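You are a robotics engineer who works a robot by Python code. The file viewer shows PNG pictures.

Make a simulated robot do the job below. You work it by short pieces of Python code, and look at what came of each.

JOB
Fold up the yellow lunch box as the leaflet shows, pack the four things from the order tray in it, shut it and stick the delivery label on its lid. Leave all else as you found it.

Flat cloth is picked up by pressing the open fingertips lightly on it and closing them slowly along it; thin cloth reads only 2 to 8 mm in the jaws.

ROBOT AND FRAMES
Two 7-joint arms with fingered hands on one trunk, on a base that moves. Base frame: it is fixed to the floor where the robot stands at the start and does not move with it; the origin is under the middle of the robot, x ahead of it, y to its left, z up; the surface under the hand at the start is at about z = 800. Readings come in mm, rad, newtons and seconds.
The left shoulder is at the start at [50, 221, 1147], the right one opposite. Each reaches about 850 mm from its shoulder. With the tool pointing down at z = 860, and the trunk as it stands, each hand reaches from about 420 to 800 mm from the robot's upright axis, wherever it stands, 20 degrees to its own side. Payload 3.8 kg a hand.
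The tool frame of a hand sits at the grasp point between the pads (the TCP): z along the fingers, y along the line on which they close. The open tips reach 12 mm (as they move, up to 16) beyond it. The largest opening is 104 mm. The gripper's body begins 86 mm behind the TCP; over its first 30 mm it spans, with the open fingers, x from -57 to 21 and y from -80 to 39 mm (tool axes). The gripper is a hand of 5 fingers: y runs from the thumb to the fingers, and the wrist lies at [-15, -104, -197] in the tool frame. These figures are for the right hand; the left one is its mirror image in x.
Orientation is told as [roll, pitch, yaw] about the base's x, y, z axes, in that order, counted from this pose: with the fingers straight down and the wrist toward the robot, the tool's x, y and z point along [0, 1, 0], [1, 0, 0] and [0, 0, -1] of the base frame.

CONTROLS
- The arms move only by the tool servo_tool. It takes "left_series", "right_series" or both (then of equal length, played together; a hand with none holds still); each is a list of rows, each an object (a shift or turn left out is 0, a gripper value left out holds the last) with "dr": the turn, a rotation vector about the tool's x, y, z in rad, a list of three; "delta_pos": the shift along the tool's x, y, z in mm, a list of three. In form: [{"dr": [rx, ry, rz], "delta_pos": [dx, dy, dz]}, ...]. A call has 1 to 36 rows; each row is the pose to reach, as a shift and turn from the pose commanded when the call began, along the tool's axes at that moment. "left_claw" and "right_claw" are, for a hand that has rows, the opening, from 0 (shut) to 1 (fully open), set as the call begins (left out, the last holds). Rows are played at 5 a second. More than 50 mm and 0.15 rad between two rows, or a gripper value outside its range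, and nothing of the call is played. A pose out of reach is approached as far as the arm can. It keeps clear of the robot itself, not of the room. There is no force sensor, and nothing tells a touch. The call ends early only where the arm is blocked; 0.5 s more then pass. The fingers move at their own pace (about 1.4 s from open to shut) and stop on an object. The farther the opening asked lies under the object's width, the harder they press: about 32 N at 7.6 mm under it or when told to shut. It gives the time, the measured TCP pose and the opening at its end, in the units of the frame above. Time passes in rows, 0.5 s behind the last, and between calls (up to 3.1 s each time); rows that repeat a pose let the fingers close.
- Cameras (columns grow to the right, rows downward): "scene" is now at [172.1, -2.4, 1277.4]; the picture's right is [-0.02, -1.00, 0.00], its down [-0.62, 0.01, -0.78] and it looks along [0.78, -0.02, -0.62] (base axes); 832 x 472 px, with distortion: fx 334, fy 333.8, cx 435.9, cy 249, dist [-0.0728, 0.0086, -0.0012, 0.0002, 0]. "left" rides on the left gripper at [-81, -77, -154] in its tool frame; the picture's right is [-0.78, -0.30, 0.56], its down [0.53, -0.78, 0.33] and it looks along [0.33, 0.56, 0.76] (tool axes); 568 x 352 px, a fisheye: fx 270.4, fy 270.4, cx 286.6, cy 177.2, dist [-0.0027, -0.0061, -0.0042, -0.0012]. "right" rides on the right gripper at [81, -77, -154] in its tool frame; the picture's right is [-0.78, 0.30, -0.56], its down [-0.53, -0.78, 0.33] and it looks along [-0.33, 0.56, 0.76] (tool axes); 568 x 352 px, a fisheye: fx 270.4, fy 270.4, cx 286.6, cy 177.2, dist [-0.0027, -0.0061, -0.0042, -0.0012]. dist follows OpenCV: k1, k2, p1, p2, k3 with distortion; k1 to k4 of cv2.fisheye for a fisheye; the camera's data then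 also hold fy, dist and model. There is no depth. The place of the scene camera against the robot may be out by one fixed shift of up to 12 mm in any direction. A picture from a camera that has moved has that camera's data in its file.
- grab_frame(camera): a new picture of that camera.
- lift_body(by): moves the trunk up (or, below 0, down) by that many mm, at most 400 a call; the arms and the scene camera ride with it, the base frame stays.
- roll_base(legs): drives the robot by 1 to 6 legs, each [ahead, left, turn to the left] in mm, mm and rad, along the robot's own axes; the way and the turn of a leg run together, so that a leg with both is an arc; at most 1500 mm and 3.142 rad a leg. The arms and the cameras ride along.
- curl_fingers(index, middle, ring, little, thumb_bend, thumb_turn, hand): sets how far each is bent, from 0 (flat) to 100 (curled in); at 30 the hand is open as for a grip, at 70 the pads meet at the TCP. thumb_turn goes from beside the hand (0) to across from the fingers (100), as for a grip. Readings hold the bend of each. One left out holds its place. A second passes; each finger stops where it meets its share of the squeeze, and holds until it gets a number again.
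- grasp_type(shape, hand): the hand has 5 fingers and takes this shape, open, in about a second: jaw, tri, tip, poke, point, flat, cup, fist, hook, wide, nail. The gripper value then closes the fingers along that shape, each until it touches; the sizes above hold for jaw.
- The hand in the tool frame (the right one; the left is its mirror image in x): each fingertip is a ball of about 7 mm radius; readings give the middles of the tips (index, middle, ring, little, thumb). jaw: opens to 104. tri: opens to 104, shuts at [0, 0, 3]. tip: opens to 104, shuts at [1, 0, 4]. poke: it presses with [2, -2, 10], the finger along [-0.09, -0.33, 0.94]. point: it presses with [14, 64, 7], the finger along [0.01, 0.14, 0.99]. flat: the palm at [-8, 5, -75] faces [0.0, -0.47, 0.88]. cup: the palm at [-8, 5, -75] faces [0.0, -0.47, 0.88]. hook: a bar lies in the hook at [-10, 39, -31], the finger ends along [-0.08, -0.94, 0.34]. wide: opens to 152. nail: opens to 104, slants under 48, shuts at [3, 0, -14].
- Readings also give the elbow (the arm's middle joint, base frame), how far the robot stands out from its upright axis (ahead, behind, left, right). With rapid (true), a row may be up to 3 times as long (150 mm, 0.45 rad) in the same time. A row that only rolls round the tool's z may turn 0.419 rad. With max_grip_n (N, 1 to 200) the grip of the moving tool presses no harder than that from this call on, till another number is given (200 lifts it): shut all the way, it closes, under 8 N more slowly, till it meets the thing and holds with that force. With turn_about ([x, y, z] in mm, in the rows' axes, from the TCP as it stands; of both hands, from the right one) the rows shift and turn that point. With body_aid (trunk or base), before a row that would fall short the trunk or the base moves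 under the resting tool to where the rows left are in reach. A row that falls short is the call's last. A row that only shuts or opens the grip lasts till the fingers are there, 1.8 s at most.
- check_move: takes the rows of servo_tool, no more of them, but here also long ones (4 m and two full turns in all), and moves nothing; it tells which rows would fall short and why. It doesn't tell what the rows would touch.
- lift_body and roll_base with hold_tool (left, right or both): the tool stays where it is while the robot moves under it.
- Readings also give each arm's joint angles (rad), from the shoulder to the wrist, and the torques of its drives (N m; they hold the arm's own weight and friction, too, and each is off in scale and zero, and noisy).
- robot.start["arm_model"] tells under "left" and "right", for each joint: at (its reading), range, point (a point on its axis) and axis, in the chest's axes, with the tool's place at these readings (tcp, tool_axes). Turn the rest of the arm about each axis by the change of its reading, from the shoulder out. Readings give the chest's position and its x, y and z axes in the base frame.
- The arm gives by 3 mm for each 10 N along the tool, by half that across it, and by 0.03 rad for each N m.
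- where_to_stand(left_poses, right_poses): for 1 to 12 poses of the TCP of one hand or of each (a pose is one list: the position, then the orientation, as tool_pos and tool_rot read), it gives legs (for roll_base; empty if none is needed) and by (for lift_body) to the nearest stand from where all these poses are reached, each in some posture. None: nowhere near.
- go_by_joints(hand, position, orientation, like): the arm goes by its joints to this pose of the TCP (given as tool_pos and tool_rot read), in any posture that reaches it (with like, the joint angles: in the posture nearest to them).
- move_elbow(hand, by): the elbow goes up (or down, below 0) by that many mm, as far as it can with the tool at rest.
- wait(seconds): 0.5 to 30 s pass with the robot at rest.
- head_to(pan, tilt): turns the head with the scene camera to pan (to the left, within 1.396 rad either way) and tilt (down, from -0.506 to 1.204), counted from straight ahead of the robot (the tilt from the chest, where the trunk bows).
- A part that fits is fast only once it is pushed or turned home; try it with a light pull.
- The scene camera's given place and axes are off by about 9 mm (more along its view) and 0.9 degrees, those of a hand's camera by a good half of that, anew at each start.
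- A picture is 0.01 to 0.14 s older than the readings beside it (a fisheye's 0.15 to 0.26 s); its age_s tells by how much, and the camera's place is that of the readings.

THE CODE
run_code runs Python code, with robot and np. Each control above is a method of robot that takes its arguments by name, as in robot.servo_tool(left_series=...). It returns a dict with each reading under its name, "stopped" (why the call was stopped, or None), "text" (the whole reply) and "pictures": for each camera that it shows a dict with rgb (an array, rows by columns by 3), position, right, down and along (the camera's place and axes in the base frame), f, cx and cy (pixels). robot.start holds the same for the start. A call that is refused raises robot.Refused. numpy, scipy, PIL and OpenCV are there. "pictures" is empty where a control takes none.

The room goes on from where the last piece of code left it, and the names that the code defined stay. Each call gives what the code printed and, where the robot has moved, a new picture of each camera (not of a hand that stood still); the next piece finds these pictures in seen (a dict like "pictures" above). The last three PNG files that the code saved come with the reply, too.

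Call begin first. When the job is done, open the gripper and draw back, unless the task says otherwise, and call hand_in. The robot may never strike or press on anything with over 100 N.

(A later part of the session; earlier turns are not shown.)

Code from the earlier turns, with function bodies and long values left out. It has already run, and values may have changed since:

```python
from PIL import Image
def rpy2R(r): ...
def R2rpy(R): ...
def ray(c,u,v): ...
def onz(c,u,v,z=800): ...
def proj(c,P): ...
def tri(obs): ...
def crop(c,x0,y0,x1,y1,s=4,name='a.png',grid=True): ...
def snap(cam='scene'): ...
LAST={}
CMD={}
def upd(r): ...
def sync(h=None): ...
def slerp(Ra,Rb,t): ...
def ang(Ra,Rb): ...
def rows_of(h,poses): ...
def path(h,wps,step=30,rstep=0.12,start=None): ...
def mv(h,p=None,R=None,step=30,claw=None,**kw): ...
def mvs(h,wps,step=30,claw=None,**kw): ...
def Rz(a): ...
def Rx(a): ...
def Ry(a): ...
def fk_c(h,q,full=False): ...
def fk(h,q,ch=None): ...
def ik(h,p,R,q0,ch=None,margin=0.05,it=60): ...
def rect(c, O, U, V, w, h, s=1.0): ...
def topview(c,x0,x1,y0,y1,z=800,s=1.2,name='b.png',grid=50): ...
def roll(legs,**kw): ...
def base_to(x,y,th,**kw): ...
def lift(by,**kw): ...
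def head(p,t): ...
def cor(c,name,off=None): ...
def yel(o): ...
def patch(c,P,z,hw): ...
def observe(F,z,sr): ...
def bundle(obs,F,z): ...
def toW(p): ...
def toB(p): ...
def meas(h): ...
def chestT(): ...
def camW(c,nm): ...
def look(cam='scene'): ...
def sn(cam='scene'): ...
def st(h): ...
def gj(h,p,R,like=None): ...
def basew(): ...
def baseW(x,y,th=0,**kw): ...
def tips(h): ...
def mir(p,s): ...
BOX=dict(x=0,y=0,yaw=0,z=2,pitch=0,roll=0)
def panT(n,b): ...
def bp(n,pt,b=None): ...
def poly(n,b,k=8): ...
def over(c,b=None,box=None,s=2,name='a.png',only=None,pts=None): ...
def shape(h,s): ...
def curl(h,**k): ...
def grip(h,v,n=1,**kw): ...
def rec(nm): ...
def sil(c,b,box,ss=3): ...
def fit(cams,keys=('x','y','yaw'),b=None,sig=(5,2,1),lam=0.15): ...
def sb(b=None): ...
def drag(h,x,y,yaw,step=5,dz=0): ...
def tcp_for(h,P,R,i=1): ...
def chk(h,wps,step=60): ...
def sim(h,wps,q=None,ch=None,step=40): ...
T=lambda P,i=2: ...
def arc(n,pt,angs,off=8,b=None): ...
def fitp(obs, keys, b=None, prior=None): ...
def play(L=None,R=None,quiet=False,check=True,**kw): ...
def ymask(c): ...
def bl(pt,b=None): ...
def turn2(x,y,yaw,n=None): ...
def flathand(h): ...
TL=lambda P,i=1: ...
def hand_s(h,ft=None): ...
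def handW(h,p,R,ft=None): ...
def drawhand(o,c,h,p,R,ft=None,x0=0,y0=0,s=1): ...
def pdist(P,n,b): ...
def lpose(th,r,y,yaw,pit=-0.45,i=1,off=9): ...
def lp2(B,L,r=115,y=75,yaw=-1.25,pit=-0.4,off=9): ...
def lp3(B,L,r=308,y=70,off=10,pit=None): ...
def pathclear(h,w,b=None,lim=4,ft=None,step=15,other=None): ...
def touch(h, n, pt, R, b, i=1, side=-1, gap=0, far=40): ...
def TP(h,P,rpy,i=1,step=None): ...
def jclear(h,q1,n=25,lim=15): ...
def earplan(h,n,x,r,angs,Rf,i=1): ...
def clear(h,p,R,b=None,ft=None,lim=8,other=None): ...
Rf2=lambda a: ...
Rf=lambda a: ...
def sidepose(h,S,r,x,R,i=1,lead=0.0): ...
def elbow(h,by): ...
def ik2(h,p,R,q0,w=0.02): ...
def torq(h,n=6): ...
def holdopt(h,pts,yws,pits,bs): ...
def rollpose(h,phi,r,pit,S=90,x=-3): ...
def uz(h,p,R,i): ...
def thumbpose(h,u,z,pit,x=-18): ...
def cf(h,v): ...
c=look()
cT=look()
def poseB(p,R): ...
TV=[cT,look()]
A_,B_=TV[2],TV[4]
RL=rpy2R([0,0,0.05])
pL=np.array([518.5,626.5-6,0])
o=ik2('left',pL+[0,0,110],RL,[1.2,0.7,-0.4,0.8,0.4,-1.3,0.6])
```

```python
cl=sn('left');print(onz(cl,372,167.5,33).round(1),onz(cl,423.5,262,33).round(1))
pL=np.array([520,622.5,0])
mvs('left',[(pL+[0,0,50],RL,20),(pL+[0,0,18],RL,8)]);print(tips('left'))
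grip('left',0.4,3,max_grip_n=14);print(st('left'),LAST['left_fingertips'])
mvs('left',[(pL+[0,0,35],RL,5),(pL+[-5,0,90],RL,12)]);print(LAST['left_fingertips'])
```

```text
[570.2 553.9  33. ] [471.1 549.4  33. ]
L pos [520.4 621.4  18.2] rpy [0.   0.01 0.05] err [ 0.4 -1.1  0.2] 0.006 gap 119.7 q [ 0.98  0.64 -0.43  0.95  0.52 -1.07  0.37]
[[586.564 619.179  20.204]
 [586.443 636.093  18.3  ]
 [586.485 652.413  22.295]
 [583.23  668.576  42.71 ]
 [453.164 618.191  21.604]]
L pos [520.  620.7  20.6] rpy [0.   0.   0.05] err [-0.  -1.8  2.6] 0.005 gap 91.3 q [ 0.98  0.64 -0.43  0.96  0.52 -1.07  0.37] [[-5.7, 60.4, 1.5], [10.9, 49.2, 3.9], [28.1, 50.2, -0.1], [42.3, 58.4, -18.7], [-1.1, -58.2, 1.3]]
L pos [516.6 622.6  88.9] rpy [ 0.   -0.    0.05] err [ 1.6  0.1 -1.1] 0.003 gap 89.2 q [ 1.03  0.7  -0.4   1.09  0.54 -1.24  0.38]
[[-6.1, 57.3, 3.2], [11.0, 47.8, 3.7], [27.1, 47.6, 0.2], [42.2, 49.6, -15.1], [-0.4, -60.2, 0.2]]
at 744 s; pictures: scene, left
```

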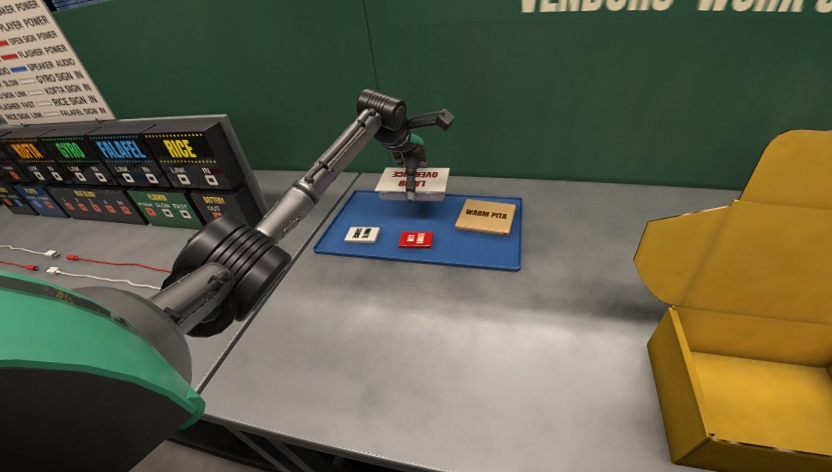

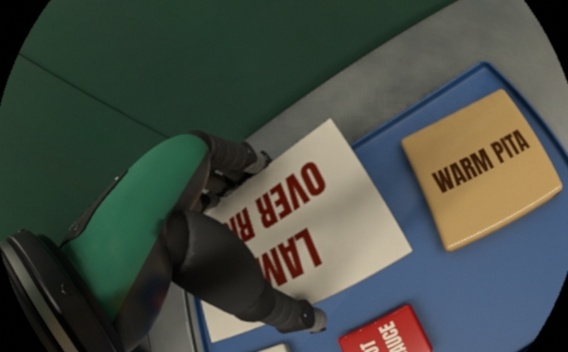

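```python
cl=sn('left');a_=onz(cl,331,118,101.4);b_=onz(cl,412.5,251,101.4);d_=onz(cl,211.5,342,101.4);print(a_,b_,d_,np.linalg.norm(a_-b_),np.linalg.norm(d_-b_))
p,R=meas('left');OBJ=R.T@((a_+d_)/2-p);print(OBJ,np.arctan2((a_-b_)[1],(a_-b_)[0]))
mvs('left',[([480,620,150],RL,20),([190,540,170],rpy2R([0,0,-0.3]),25)])
baseW(-420,-60,0)
head(0.2,0.7)
c=look();BOX.update(fit(c,('x','y','yaw','B'),sig=(5,2,1)));sb();over(c);print(st('left'))
```

```text
[569.597 556.395 101.4  ] [468.793 548.606 101.4  ] [457.576 701.33  101.4  ] 101.10482218668562 153.13569938895054
[  6.446  -2.69  -12.496] 0.07712002515019661
Traceback (most recent call last):
  File "code119", line 4, in <module>
    mvs('left',[([480,620,150],RL,20),([190,540,170],rpy2R([0,0,-0.3]),25)])
    ~~~^^^^^^^^^^^^^^^^^^^^^^^^^^^^^^^^^^^^^^^^^^^^^^^^^^^^^^^^^^^^^^^^^^^^^
  File "code4", line 58, in mvs
    return play(**{h[0].upper():s},**kw)
  File "code34", line 12, in play
    if 'every row is in reach' not in t: raise RuntimeError(f'PRECHECK [{n} rows] '+'\n'.join(l for l in t.split('\n') if 'fingertips' not in l))
                                         ^^^^^^^^^^^^^^^^^^^^^^^^^^^^^^^^^^^^^^^^^^^^^^^^^^^^^^^^^^^^^^^^^^^^^^^^^^^^^^^^^^^^^^^^^^^^^^^^^^^^^^^^
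RuntimeError: PRECHECK [17 rows] left hand would fall short: row 17 (row 17: joint 4 at its end (1 is at the shoulder); short by 4.0 mm and 0.0 rad; the last pose is in reach with the trunk moved by 50.0 mm; with body_aid the robot looks for a place from which the rows are in reach)
at 744 s; pictures: scene
```

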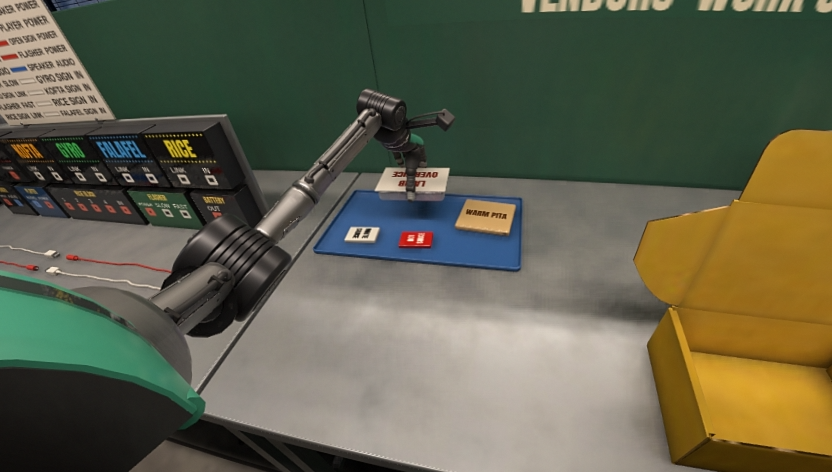

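```python
mvs('left',[([480,620,150],RL,20),([250,520,160],rpy2R([0,0,-0.3]),25)])
def to_box():
    baseW(-490,423,-0.35);baseW(-490,-70,0);head(0.2,0.65)
def to_tray():
    baseW(-490,425,-0.35);baseW(-272,425,-0.35);head(0.55,0.6)
to_box()
c=look();BOX.update(fit(c,('x','y','yaw','B'),sig=(5,2,1)));sb();over(c);print(st('left'))
```

```text
L pos [250.  519.2 159.1] rpy [ 0.   0.  -0.3] err [-0.  -0.8 -0.9] 0.003 gap 88.7 q [ 0.46  0.96 -0.12  2.31  0.79 -1.66  0.69]
[] None [-121.8, 581.5, -0.222]
base [-489.037  426.146   -0.366]
[] None [-44.5, 89.8, 0.173]
base [-483.15   -71.558    0.029]
{'x': 133.2, 'y': 66.1, 'yaw': -0.039, 'z': 2.0, 'pitch': 0.0, 'roll': 0.0, 'F': 90.0, 'Sl': 90.0, 'B': 87.7, 'L': -1.0, 'Dl': 0.0, 'EBl': 90.0, 'EFl': 90.0, 'EFr': 90.0, 'EBr': 90.0, 'Sr': 90.0, 'Ur': 90.0, 'Ir': 90.0, 'Dr': 0.0, 'Ul': 90.0, 'Il': 90.0}
L pos [-31.9 205.  160.3] rpy [-0.    0.    0.08] err [ 0.3 -0.5  0. ] 0.003 gap 89.8 q [ 0.46  0.95 -0.12  2.31  0.79 -1.66  0.69]
at 755 s; pictures: scene, right, left, a.png
```

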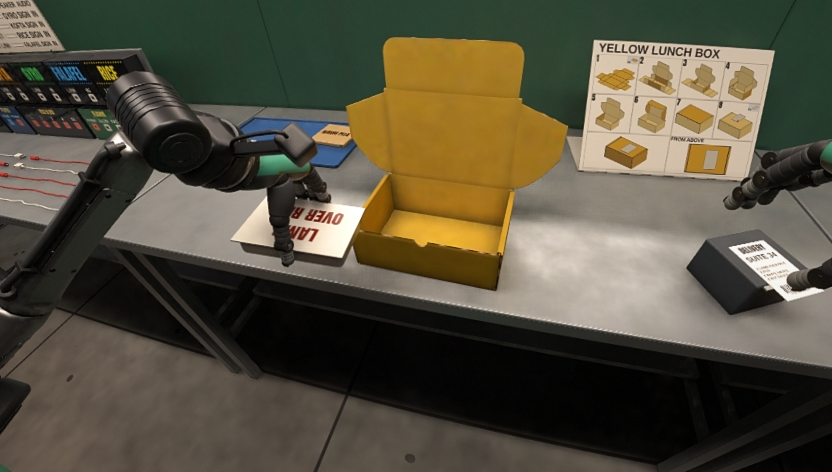

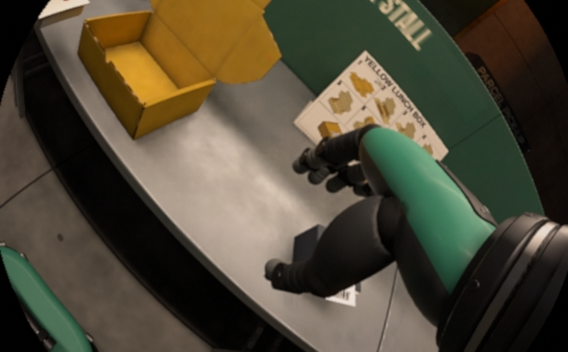

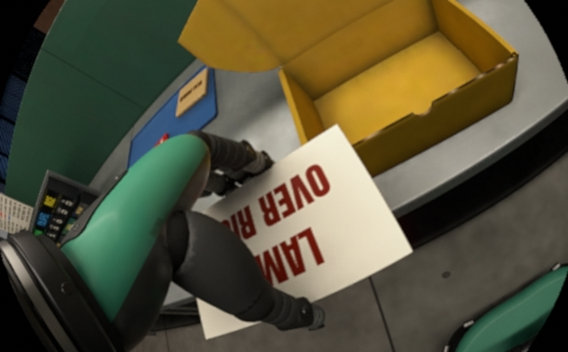

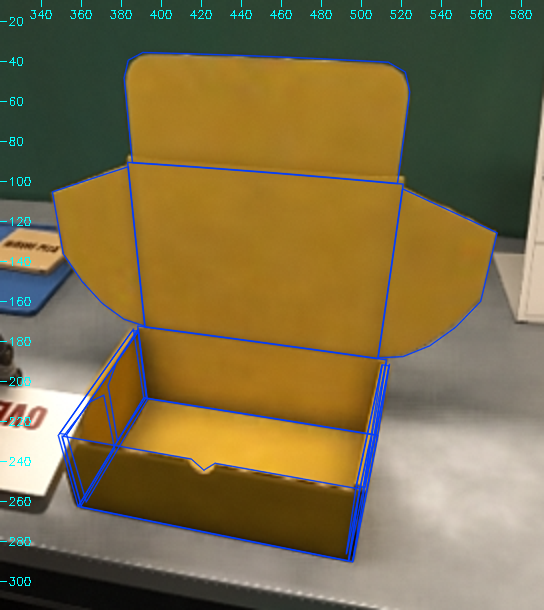

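```python
cl=sn('left');zt=160.3+12.4;a_=onz(cl,337,123.5,zt);b_=onz(cl,413,251,zt);d_=onz(cl,206,339,zt);print(np.linalg.norm(a_-b_),np.linalg.norm(d_-b_),np.linalg.norm(a_-d_))
p,R=meas('left');OBJ=R.T@((a_+d_)/2-p);oy=np.arctan2(-(d_-b_)[0],(d_-b_)[1])-R2rpy(R)[2];print(OBJ,oy)
RL=rpy2R([0,0,BOX['yaw']-oy]);P=bl([3,0,0])-RL@OBJ;P[2]=0
w=[(P+[-40,0,150],RL),(P+[0,0,130],RL,15),(P+[0,0,35],RL,15),(P+[0,0,21],RL,5)];print(pathclear('left',w,lim=8))
mvs('left',w);print(LAST['left_joint torques'])
mv('left',P+[0,0,18.5],RL);print(LAST['left_joint torques'])
```

```text
93.9062240347644 158.53623221600918 182.9938562879897
[ 10.011  -5.654 -12.387] 0.0013831035539505765
{'base:Mtip': 7}
L pos [141.1  55.5  22.5] rpy [-0.    0.   -0.04] err [-0.4 -0.2  1.5] 0.003 gap 89.7 q [ 0.88  0.39 -0.73  1.5   0.4  -1.29  0.59]
[14.86, 0.57, 5.15, 6.36, -0.29, 0.59, 0.04]
L pos [141.5  55.4  22.4] rpy [-0.01 -0.01 -0.04] err [-0.  -0.4  3.9] 0.008 gap 92.6 q [ 0.88  0.39 -0.73  1.5   0.4  -1.28  0.59]
[12.18, 0.89, 3.76, 4.71, -0.12, 0.2, -0.01]
at 760 s; pictures: scene, left
```

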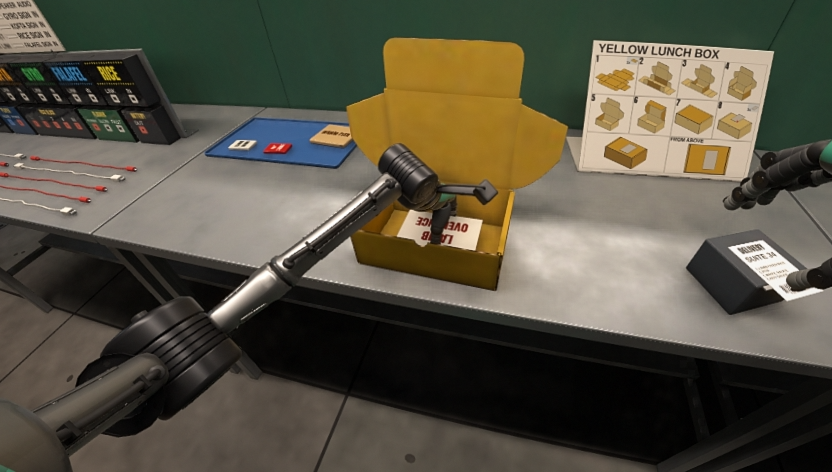

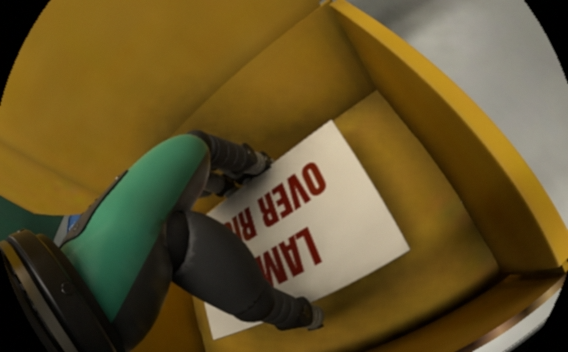

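```python
mv('left',P+[-1,0,21],RL,quiet=True)
grip('left',0.76,3);print(LAST['left_finger_gap'],LAST['left_fingertips'])
mvs('left',[(P+[-4,0,21],RL),(P+[-4,0,50],RL,6),(P+[-6,0,130],RL,15),([-30,200,160],rpy2R([0,0,0.05]))])
c=look();BOX.update(fit(c,('x','y','yaw','B'),sig=(3,2,1)));sb();over(c,s=4,box=[330,150,540,300],only=[]);
```

```text
114.5 [[-5.8, 64.7, 0.0], [11.1, 65.6, 1.0], [28.3, 66.0, -3.0], [42.7, 61.5, -23.4], [1.0, -64.6, -2.4]]
L pos [-30.9 202.1 159.8] rpy [-0.   -0.    0.05] err [-0.9  2.1 -0.2] 0.003 gap 115.3 q [ 0.46  0.98 -0.13  2.31  0.82 -1.62  0.68]
{'x': 134.9, 'y': 66.4, 'yaw': -0.04, 'z': 2.0, 'pitch': 0.0, 'roll': 0.0, 'F': 90.0, 'Sl': 90.0, 'B': 87.9, 'L': -1.0, 'Dl': 0.0, 'EBl': 90.0, 'EFl': 90.0, 'EFr': 90.0, 'EBr': 90.0, 'Sr': 90.0, 'Ur': 90.0, 'Ir': 90.0, 'Dr': 0.0, 'Ul': 90.0, 'Il': 90.0}
at 768 s; pictures: scene, left, a.png
```

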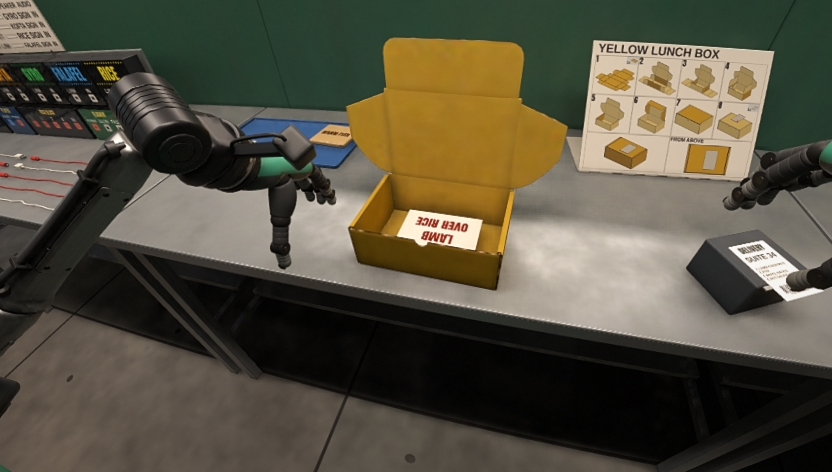

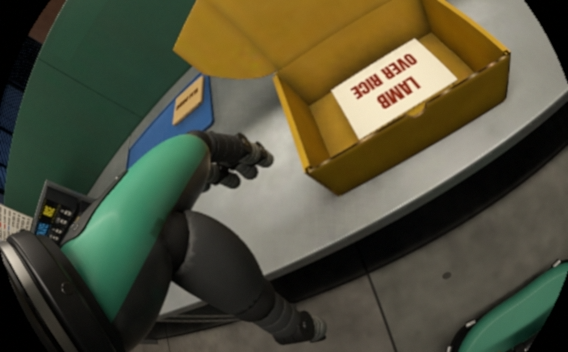

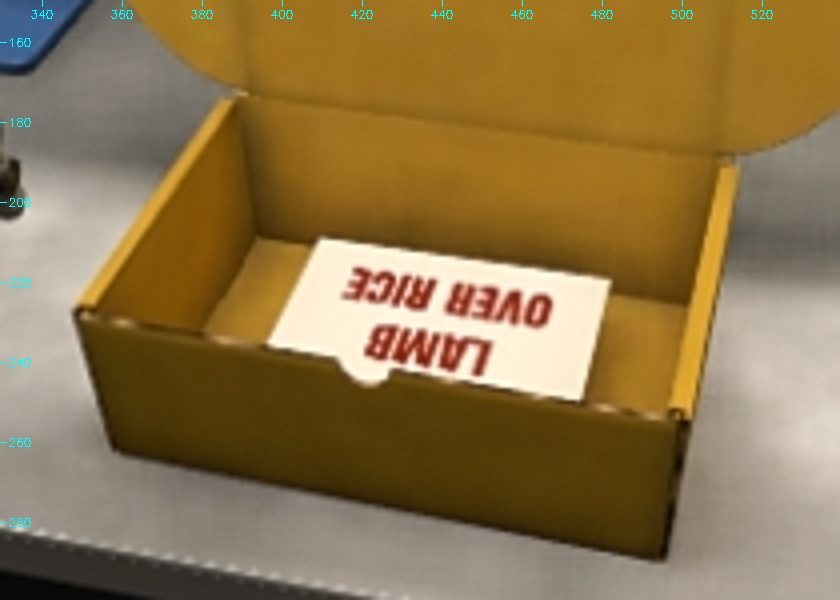

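```python
grip('left',0.81,1)
to_tray()
RL=rpy2R([0,0,-0.1]);pL=np.array([516,465,0.])
mvs('left',[([400,490,150],RL),(pL+[0,0,90],RL)]);print(LAST['left_finger_gap'],LAST['left_fingertips'])
robot.wait(seconds=0.5);cl=look('left');topview(cl,400,640,340,640,17,2.5,'a.png',20);
```

```text
[] None [-118.5, 581.6, -0.212]
base [-485.756  425.772   -0.356]
[] None [92.2, 614.1, -0.207]
base [-272.573  427.677   -0.351]
L pos [518.9 463.9  88.4] rpy [ 0.    0.01 -0.1 ] err [ 2.9 -1.1 -1.6] 0.007 gap 122.0 q [ 1.21  0.41 -0.57  0.91  0.46 -1.21  0.41]
122.0 [[-5.9, 67.7, -3.4], [10.9, 69.3, -0.9], [27.6, 69.8, -6.4], [43.1, 66.4, -26.9], [0.7, -68.5, -3.6]]
at 781 s; pictures: scene, right, left, a.png
```

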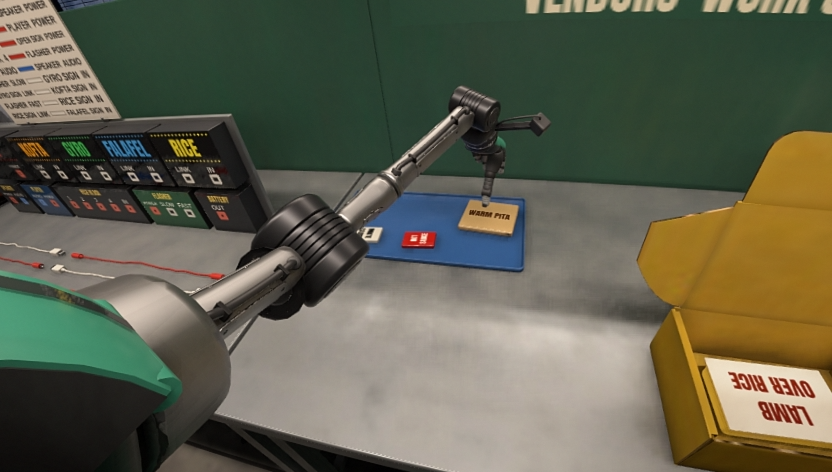

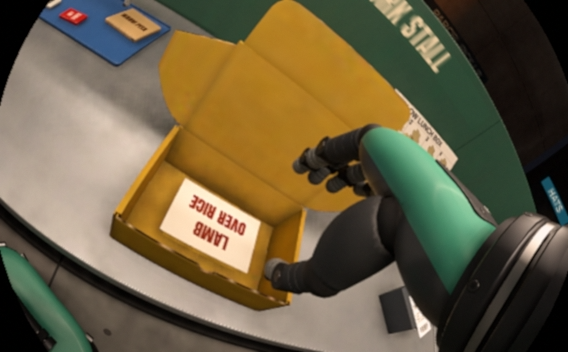

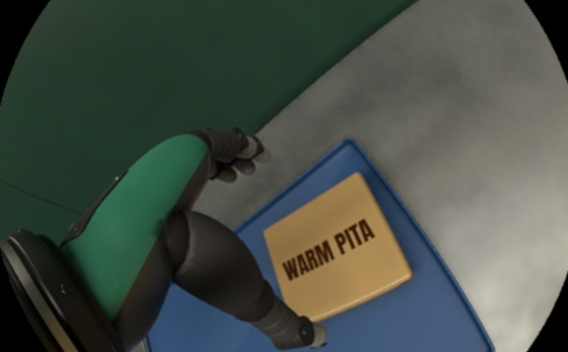

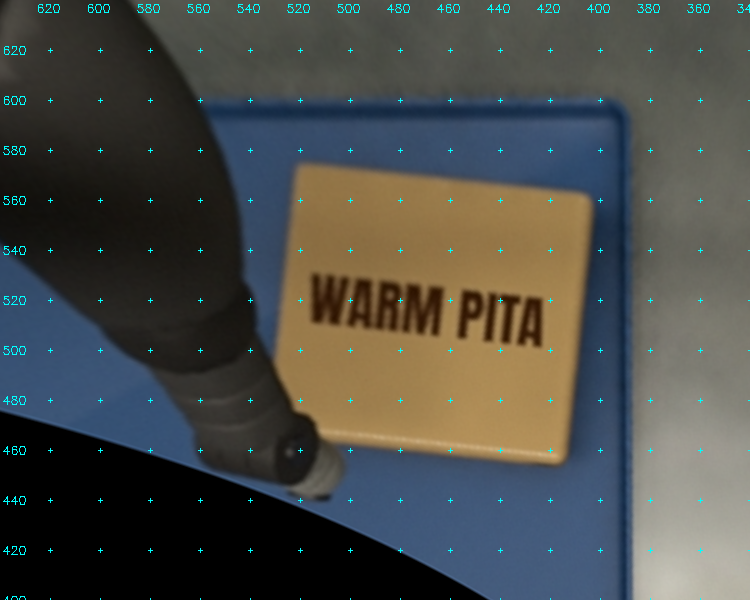

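```python
import inspect
st('left'); print(tips('left'))
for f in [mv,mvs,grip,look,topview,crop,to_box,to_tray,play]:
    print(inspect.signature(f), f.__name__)
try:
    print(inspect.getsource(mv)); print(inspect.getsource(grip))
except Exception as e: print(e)
c=look('scene'); crop(c,0,0,832,472,1.5,'a.png')
cl=look('left'); crop(cl,0,0,568,352,2,'b.png')
```

```text
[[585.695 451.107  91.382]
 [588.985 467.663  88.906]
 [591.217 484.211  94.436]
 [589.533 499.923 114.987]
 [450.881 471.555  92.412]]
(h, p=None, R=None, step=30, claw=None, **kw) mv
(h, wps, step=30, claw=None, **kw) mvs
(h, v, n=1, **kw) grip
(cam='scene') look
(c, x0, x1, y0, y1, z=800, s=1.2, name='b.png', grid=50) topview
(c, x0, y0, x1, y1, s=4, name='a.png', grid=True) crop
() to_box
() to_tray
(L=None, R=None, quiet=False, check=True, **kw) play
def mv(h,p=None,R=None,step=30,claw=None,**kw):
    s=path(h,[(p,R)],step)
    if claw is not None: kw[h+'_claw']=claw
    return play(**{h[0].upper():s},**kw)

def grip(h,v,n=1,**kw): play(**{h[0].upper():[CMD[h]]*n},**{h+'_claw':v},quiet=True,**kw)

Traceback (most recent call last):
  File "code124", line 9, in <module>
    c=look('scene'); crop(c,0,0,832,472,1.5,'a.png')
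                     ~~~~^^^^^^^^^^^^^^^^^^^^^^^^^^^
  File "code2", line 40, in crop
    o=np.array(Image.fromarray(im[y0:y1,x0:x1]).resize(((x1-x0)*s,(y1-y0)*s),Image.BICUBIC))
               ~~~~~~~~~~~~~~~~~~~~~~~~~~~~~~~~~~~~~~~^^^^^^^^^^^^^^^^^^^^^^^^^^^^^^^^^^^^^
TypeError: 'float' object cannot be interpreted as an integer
at 781 s; pictures: none, as the robot has not moved
```

```python
c=look('scene'); crop(c,0,0,832,472,2,'a.png')
cl=look('left'); crop(cl,0,0,568,352,2,'b.png')
print(CMD['left'], meas('left'))
```

```text
(array([516., 465.,  90.]), array([[ 0.1  ,  0.995,  0.   ],
       [ 0.995, -0.1  ,  0.   ],
       [ 0.   ,  0.   , -1.   ]])) (array([518.931, 463.886,  88.4  ]), array([[ 0.102,  0.995, -0.006],
       [ 0.995, -0.102,  0.003],
       [ 0.002, -0.006, -1.   ]]))
at 781 s; pictures: a.png, b.png
```

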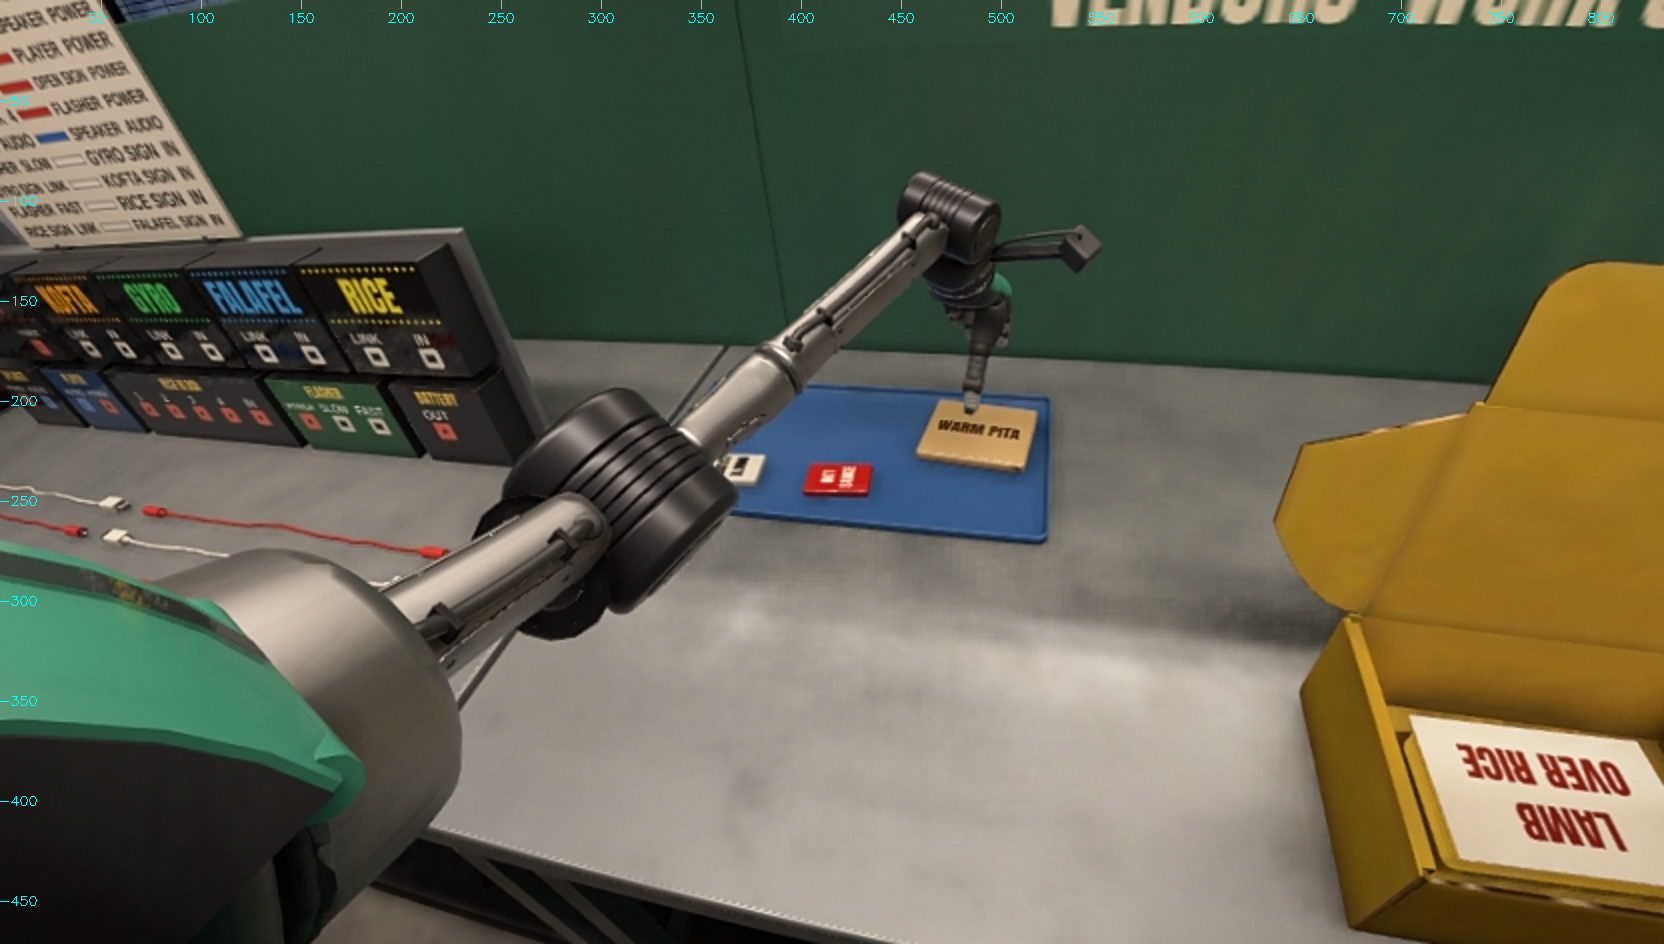

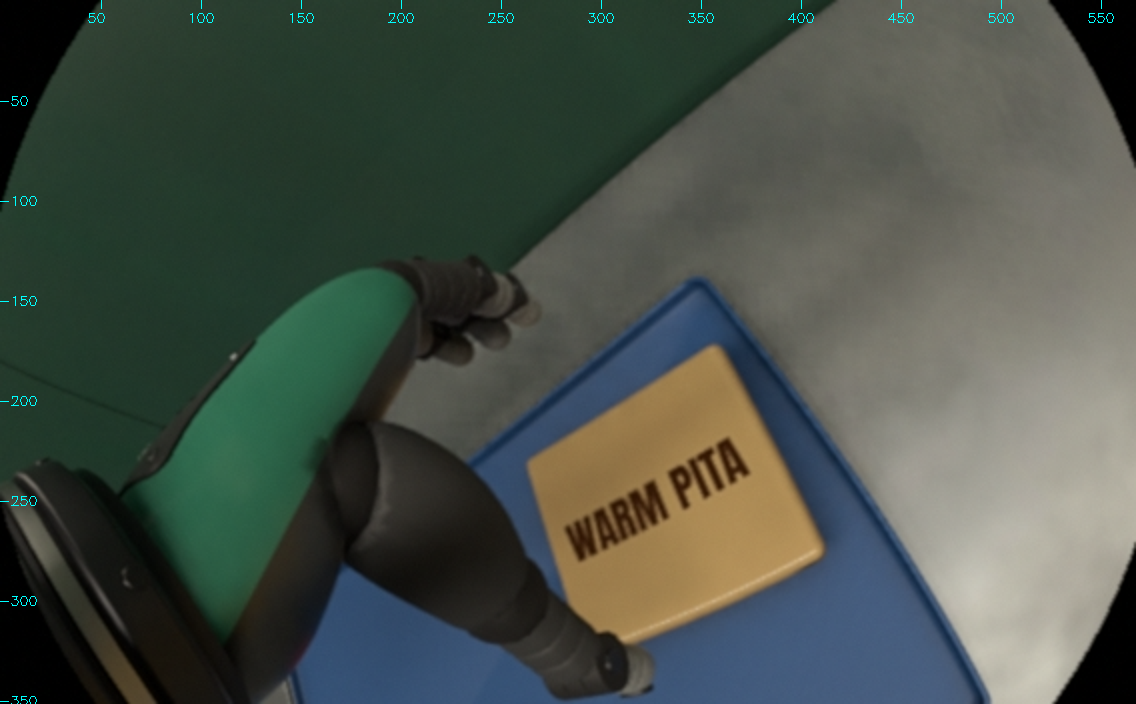

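```python
pL=np.array([512.,466,0])
mvs('left',[(pL+[0,0,60],RL),(pL+[0,0,28],RL)],step=20)
print(tips('left'))
cl=look('left'); crop(cl,150,80,480,352,3,'b.png')
for z in (20,15,12):
    mv('left',pL+[0,0,z],RL,step=5)
    p,R=meas('left')
    print(tips('left')[:,2])
    if p[2]-z>0.5: break
c=look('scene'); crop(c,400,120,600,290,5,'a.png')
```

```text
L pos [512.1 468.1  25.3] rpy [ 0.    0.01 -0.1 ] err [ 0.1  2.1 -2.7] 0.007 gap 122.0 q [ 1.11  0.4  -0.57  0.88  0.43 -1.09  0.43]
[[578.832 455.337  28.282]
 [582.121 471.893  25.806]
 [584.353 488.44   31.336]
 [582.669 504.153  51.887]
 [444.017 475.784  29.312]]
L pos [512.5 466.4  18.5] rpy [ 0.    0.01 -0.1 ] err [ 0.5  0.4 -1.5] 0.007 gap 122.0 q [ 1.11  0.39 -0.57  0.86  0.43 -1.07  0.43]
[21.482 19.006 24.536 45.087 22.512]
L pos [511.2 464.6  15. ] rpy [ 0.    0.01 -0.1 ] err [-0.8 -1.4  0. ] 0.007 gap 122.0 q [ 1.1   0.39 -0.57  0.86  0.42 -1.06  0.43]
[17.982 15.506 21.036 41.587 19.012]
L pos [513.  465.7  10.7] rpy [ 0.    0.01 -0.1 ] err [ 1.  -0.3 -1.3] 0.007 gap 122.0 q [ 1.1   0.38 -0.57  0.84  0.42 -1.05  0.43]
[13.682 11.206 16.736 37.287 14.712]
at 785 s; pictures: scene, left, b.png, a.png
```

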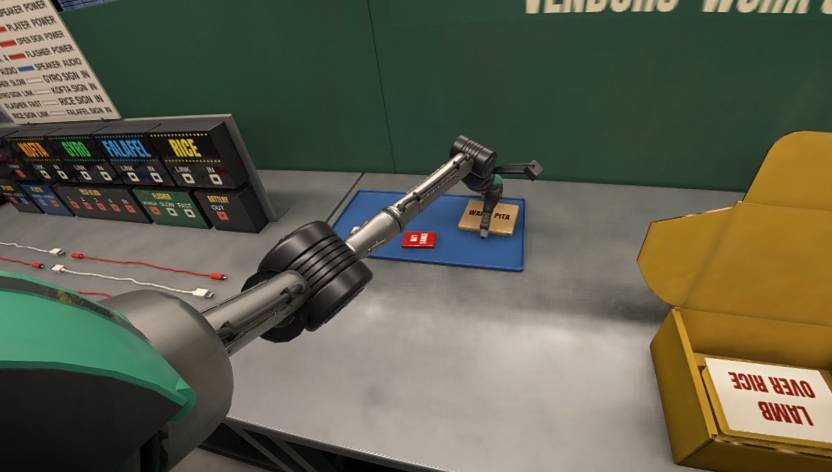

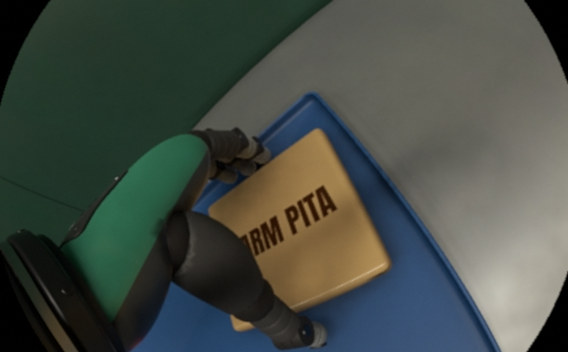

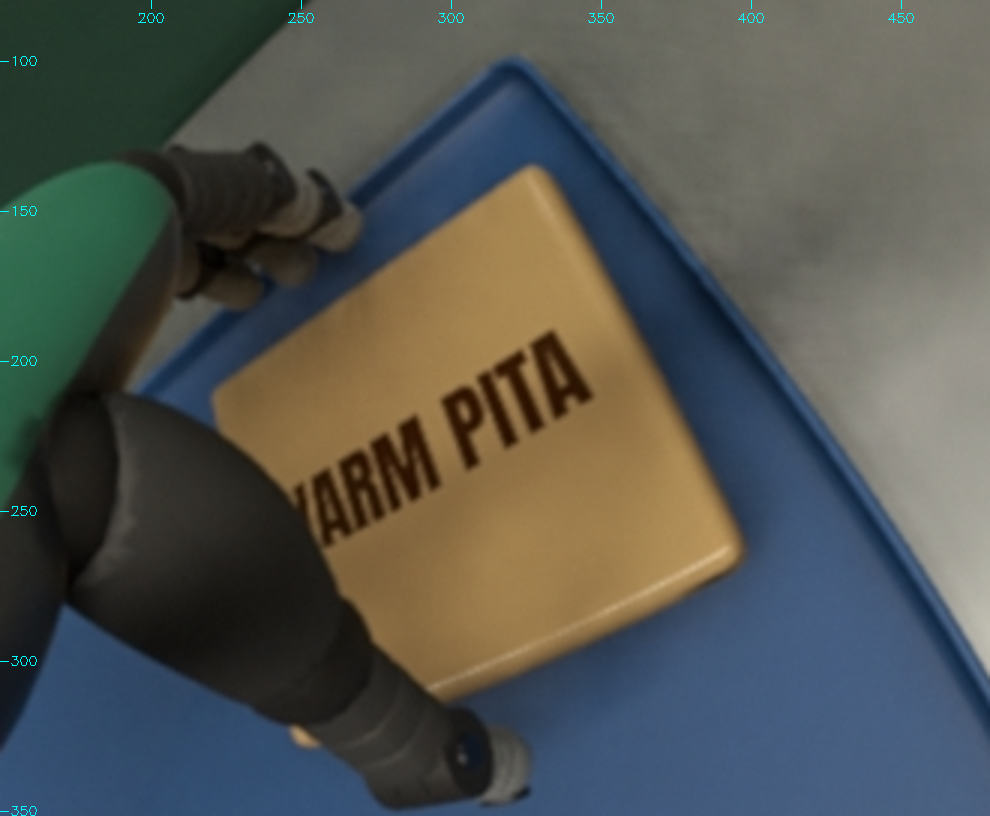

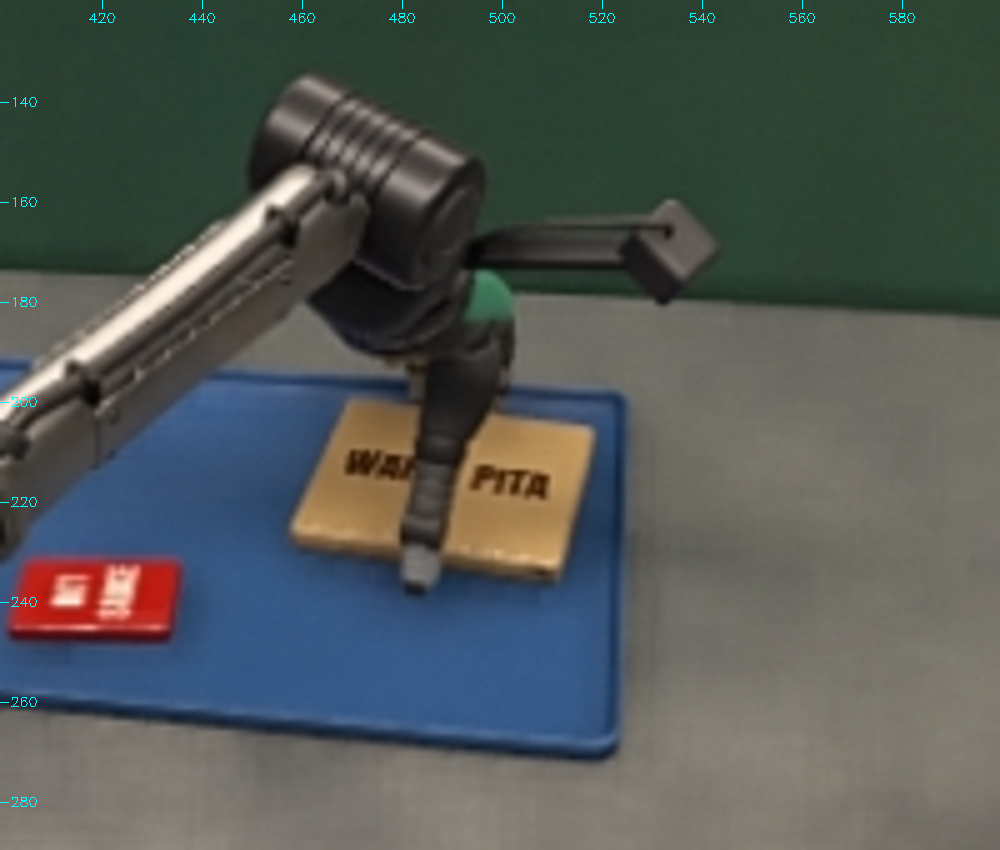

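```python
grip('left',0.4,3,max_grip_n=12)
print(st('left')); print(tips('left'))
mvs('left',[(pL+[0,0,20],RL),(pL+[0,0,45],RL)],step=8)
print(tips('left'))
c=look('scene'); crop(c,400,120,600,290,5,'a.png')
```

```text
L pos [513.3 464.4  15.3] rpy [ 0.    0.01 -0.1 ] err [ 1.3 -1.6  3.3] 0.005 gap 105.9 q [ 1.11  0.38 -0.57  0.84  0.42 -1.06  0.43]
[[571.943 452.659  12.803]
 [574.23  469.112  12.4  ]
 [575.387 485.178  15.002]
 [571.665 501.944  32.729]
 [451.714 470.206  14.71 ]]
L pos [512.4 464.4  43.5] rpy [ 0.    0.01 -0.1 ] err [ 0.4 -1.6 -1.5] 0.007 gap 105.8 q [ 1.13  0.4  -0.56  0.91  0.43 -1.14  0.43]
[[573.502 451.235  41.214]
 [573.323 469.148  40.561]
 [574.628 484.691  42.794]
 [570.774 501.938  60.962]
 [450.808 470.238  42.97 ]]
at 788 s; pictures: scene, left, a.png
```

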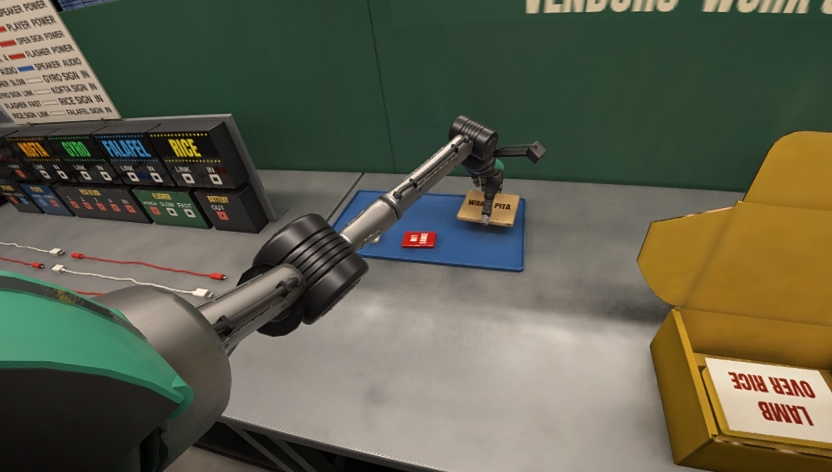

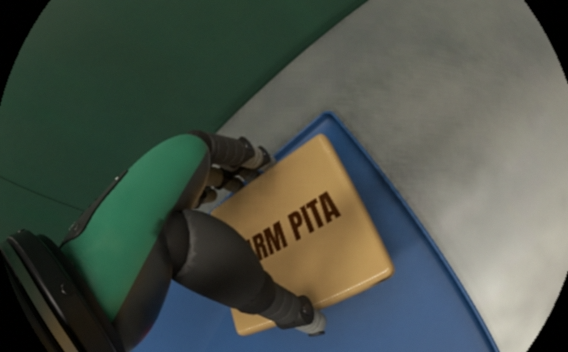

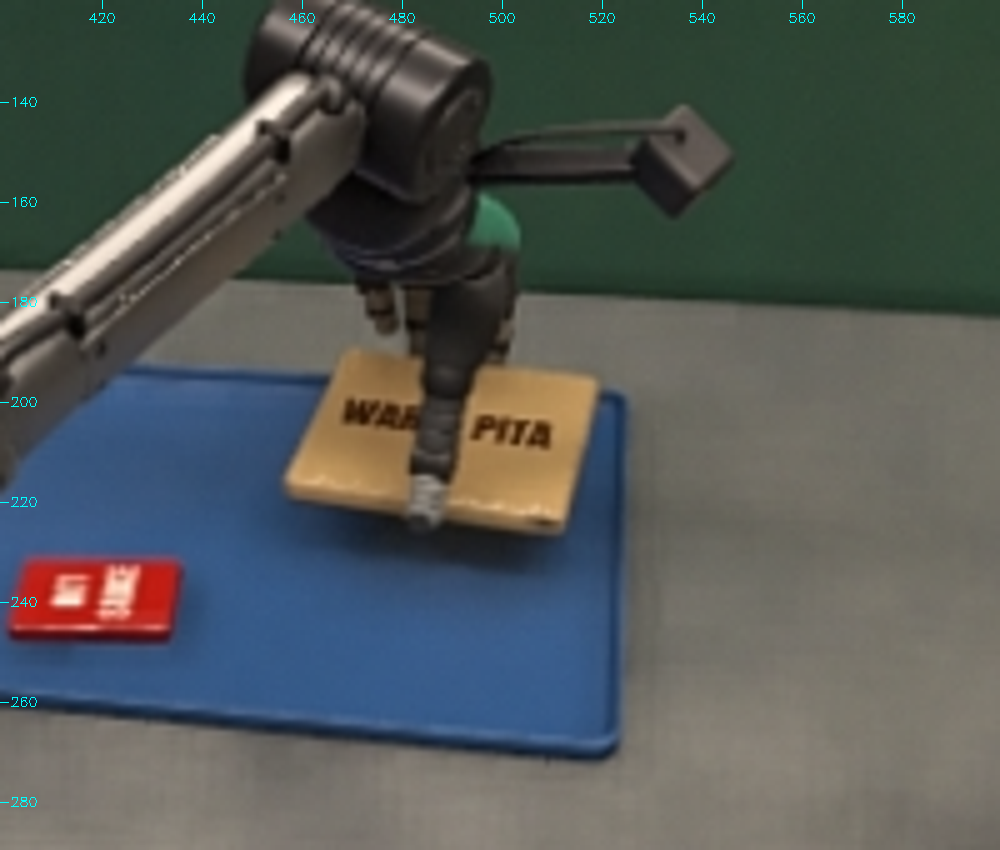

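```python
mvs('left',[(pL+[0,0,110],RL),(np.array([250,520,160.]),rpy2R([0,0,-0.3]))],step=22)
to_box()
print(st('left')); print(basew())
c=look('scene'); crop(c,0,0,832,472,2,'a.png')
```

```text
L pos [250.6 517.9 159.9] rpy [ 0.    0.   -0.29] err [ 0.6 -2.1 -0.1] 0.007 gap 105.2 q [ 0.49  0.98 -0.17  2.3   0.8  -1.63  0.71]
[] None [-127.2, 576.1, -0.198]
base [-495.156  421.578   -0.342]
[] None [-44.7, 89.4, 0.146]
base [-483.405  -71.925    0.002]
L pos [-25.4 188.1 158.5] rpy [0.   0.   0.05] err [ 0.4 -0.6  0. ] 0.002 gap 105.1 q [ 0.5   0.98 -0.17  2.3   0.8  -1.63  0.71]
[-483.405  -71.925    0.001]
at 799 s; pictures: scene, right, left, a.png
```

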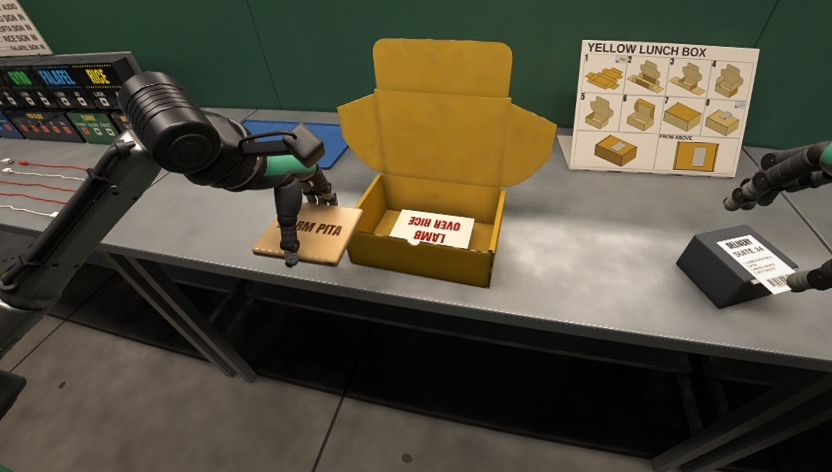

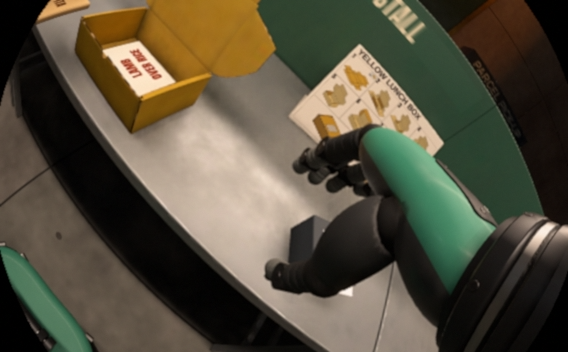

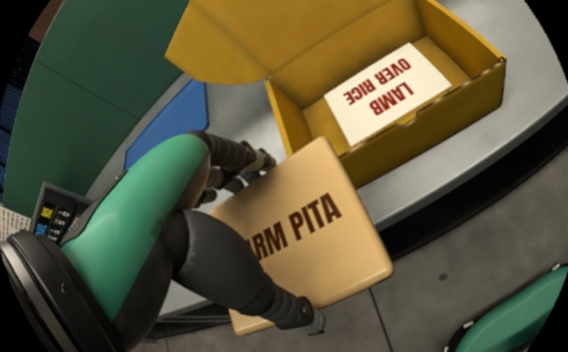

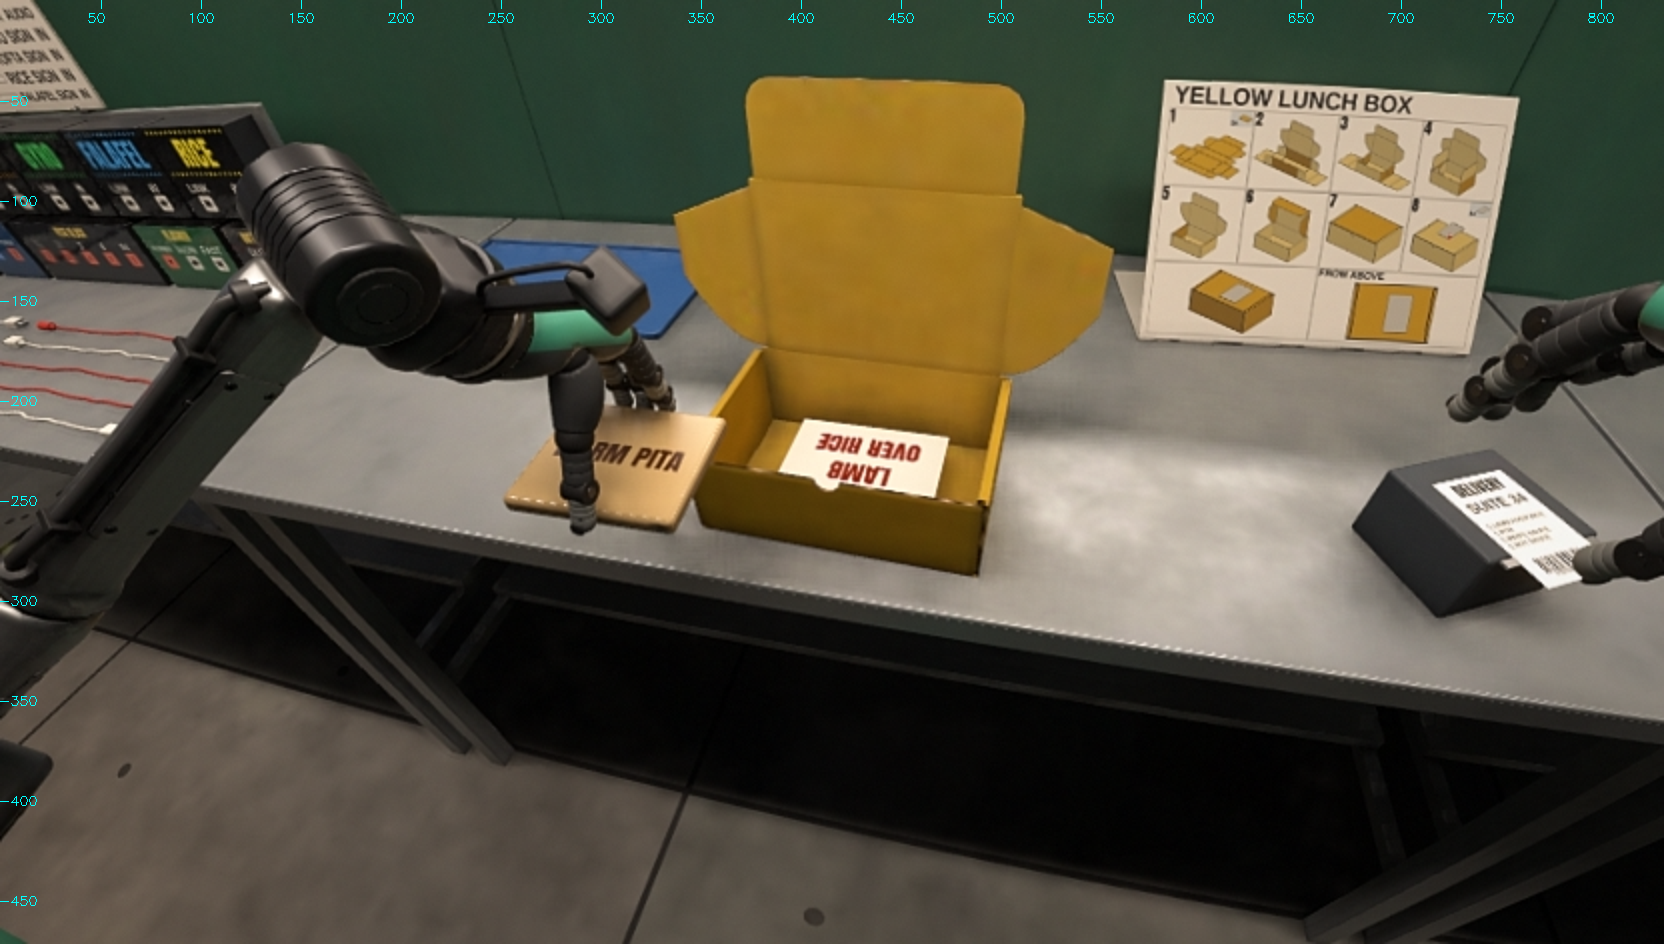

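```python
print(BOX)
over(c,BOX,box=(320,20,580,300),s=4,name='a.png')
```

```text
{'x': 134.8744273602818, 'y': 66.37848146775262, 'yaw': -0.04041967969430668, 'z': 2, 'pitch': 0, 'roll': 0, 'F': 90, 'Sl': 90, 'B': 87.9022559822784, 'L': -1, 'Dl': 0, 'EBl': 90, 'EFl': 90, 'EFr': 90, 'EBr': 90, 'Sr': 90, 'Ur': 90, 'Ir': 90, 'Dr': 0, 'Ul': 90, 'Il': 90}
at 799 s; pictures: a.png
```

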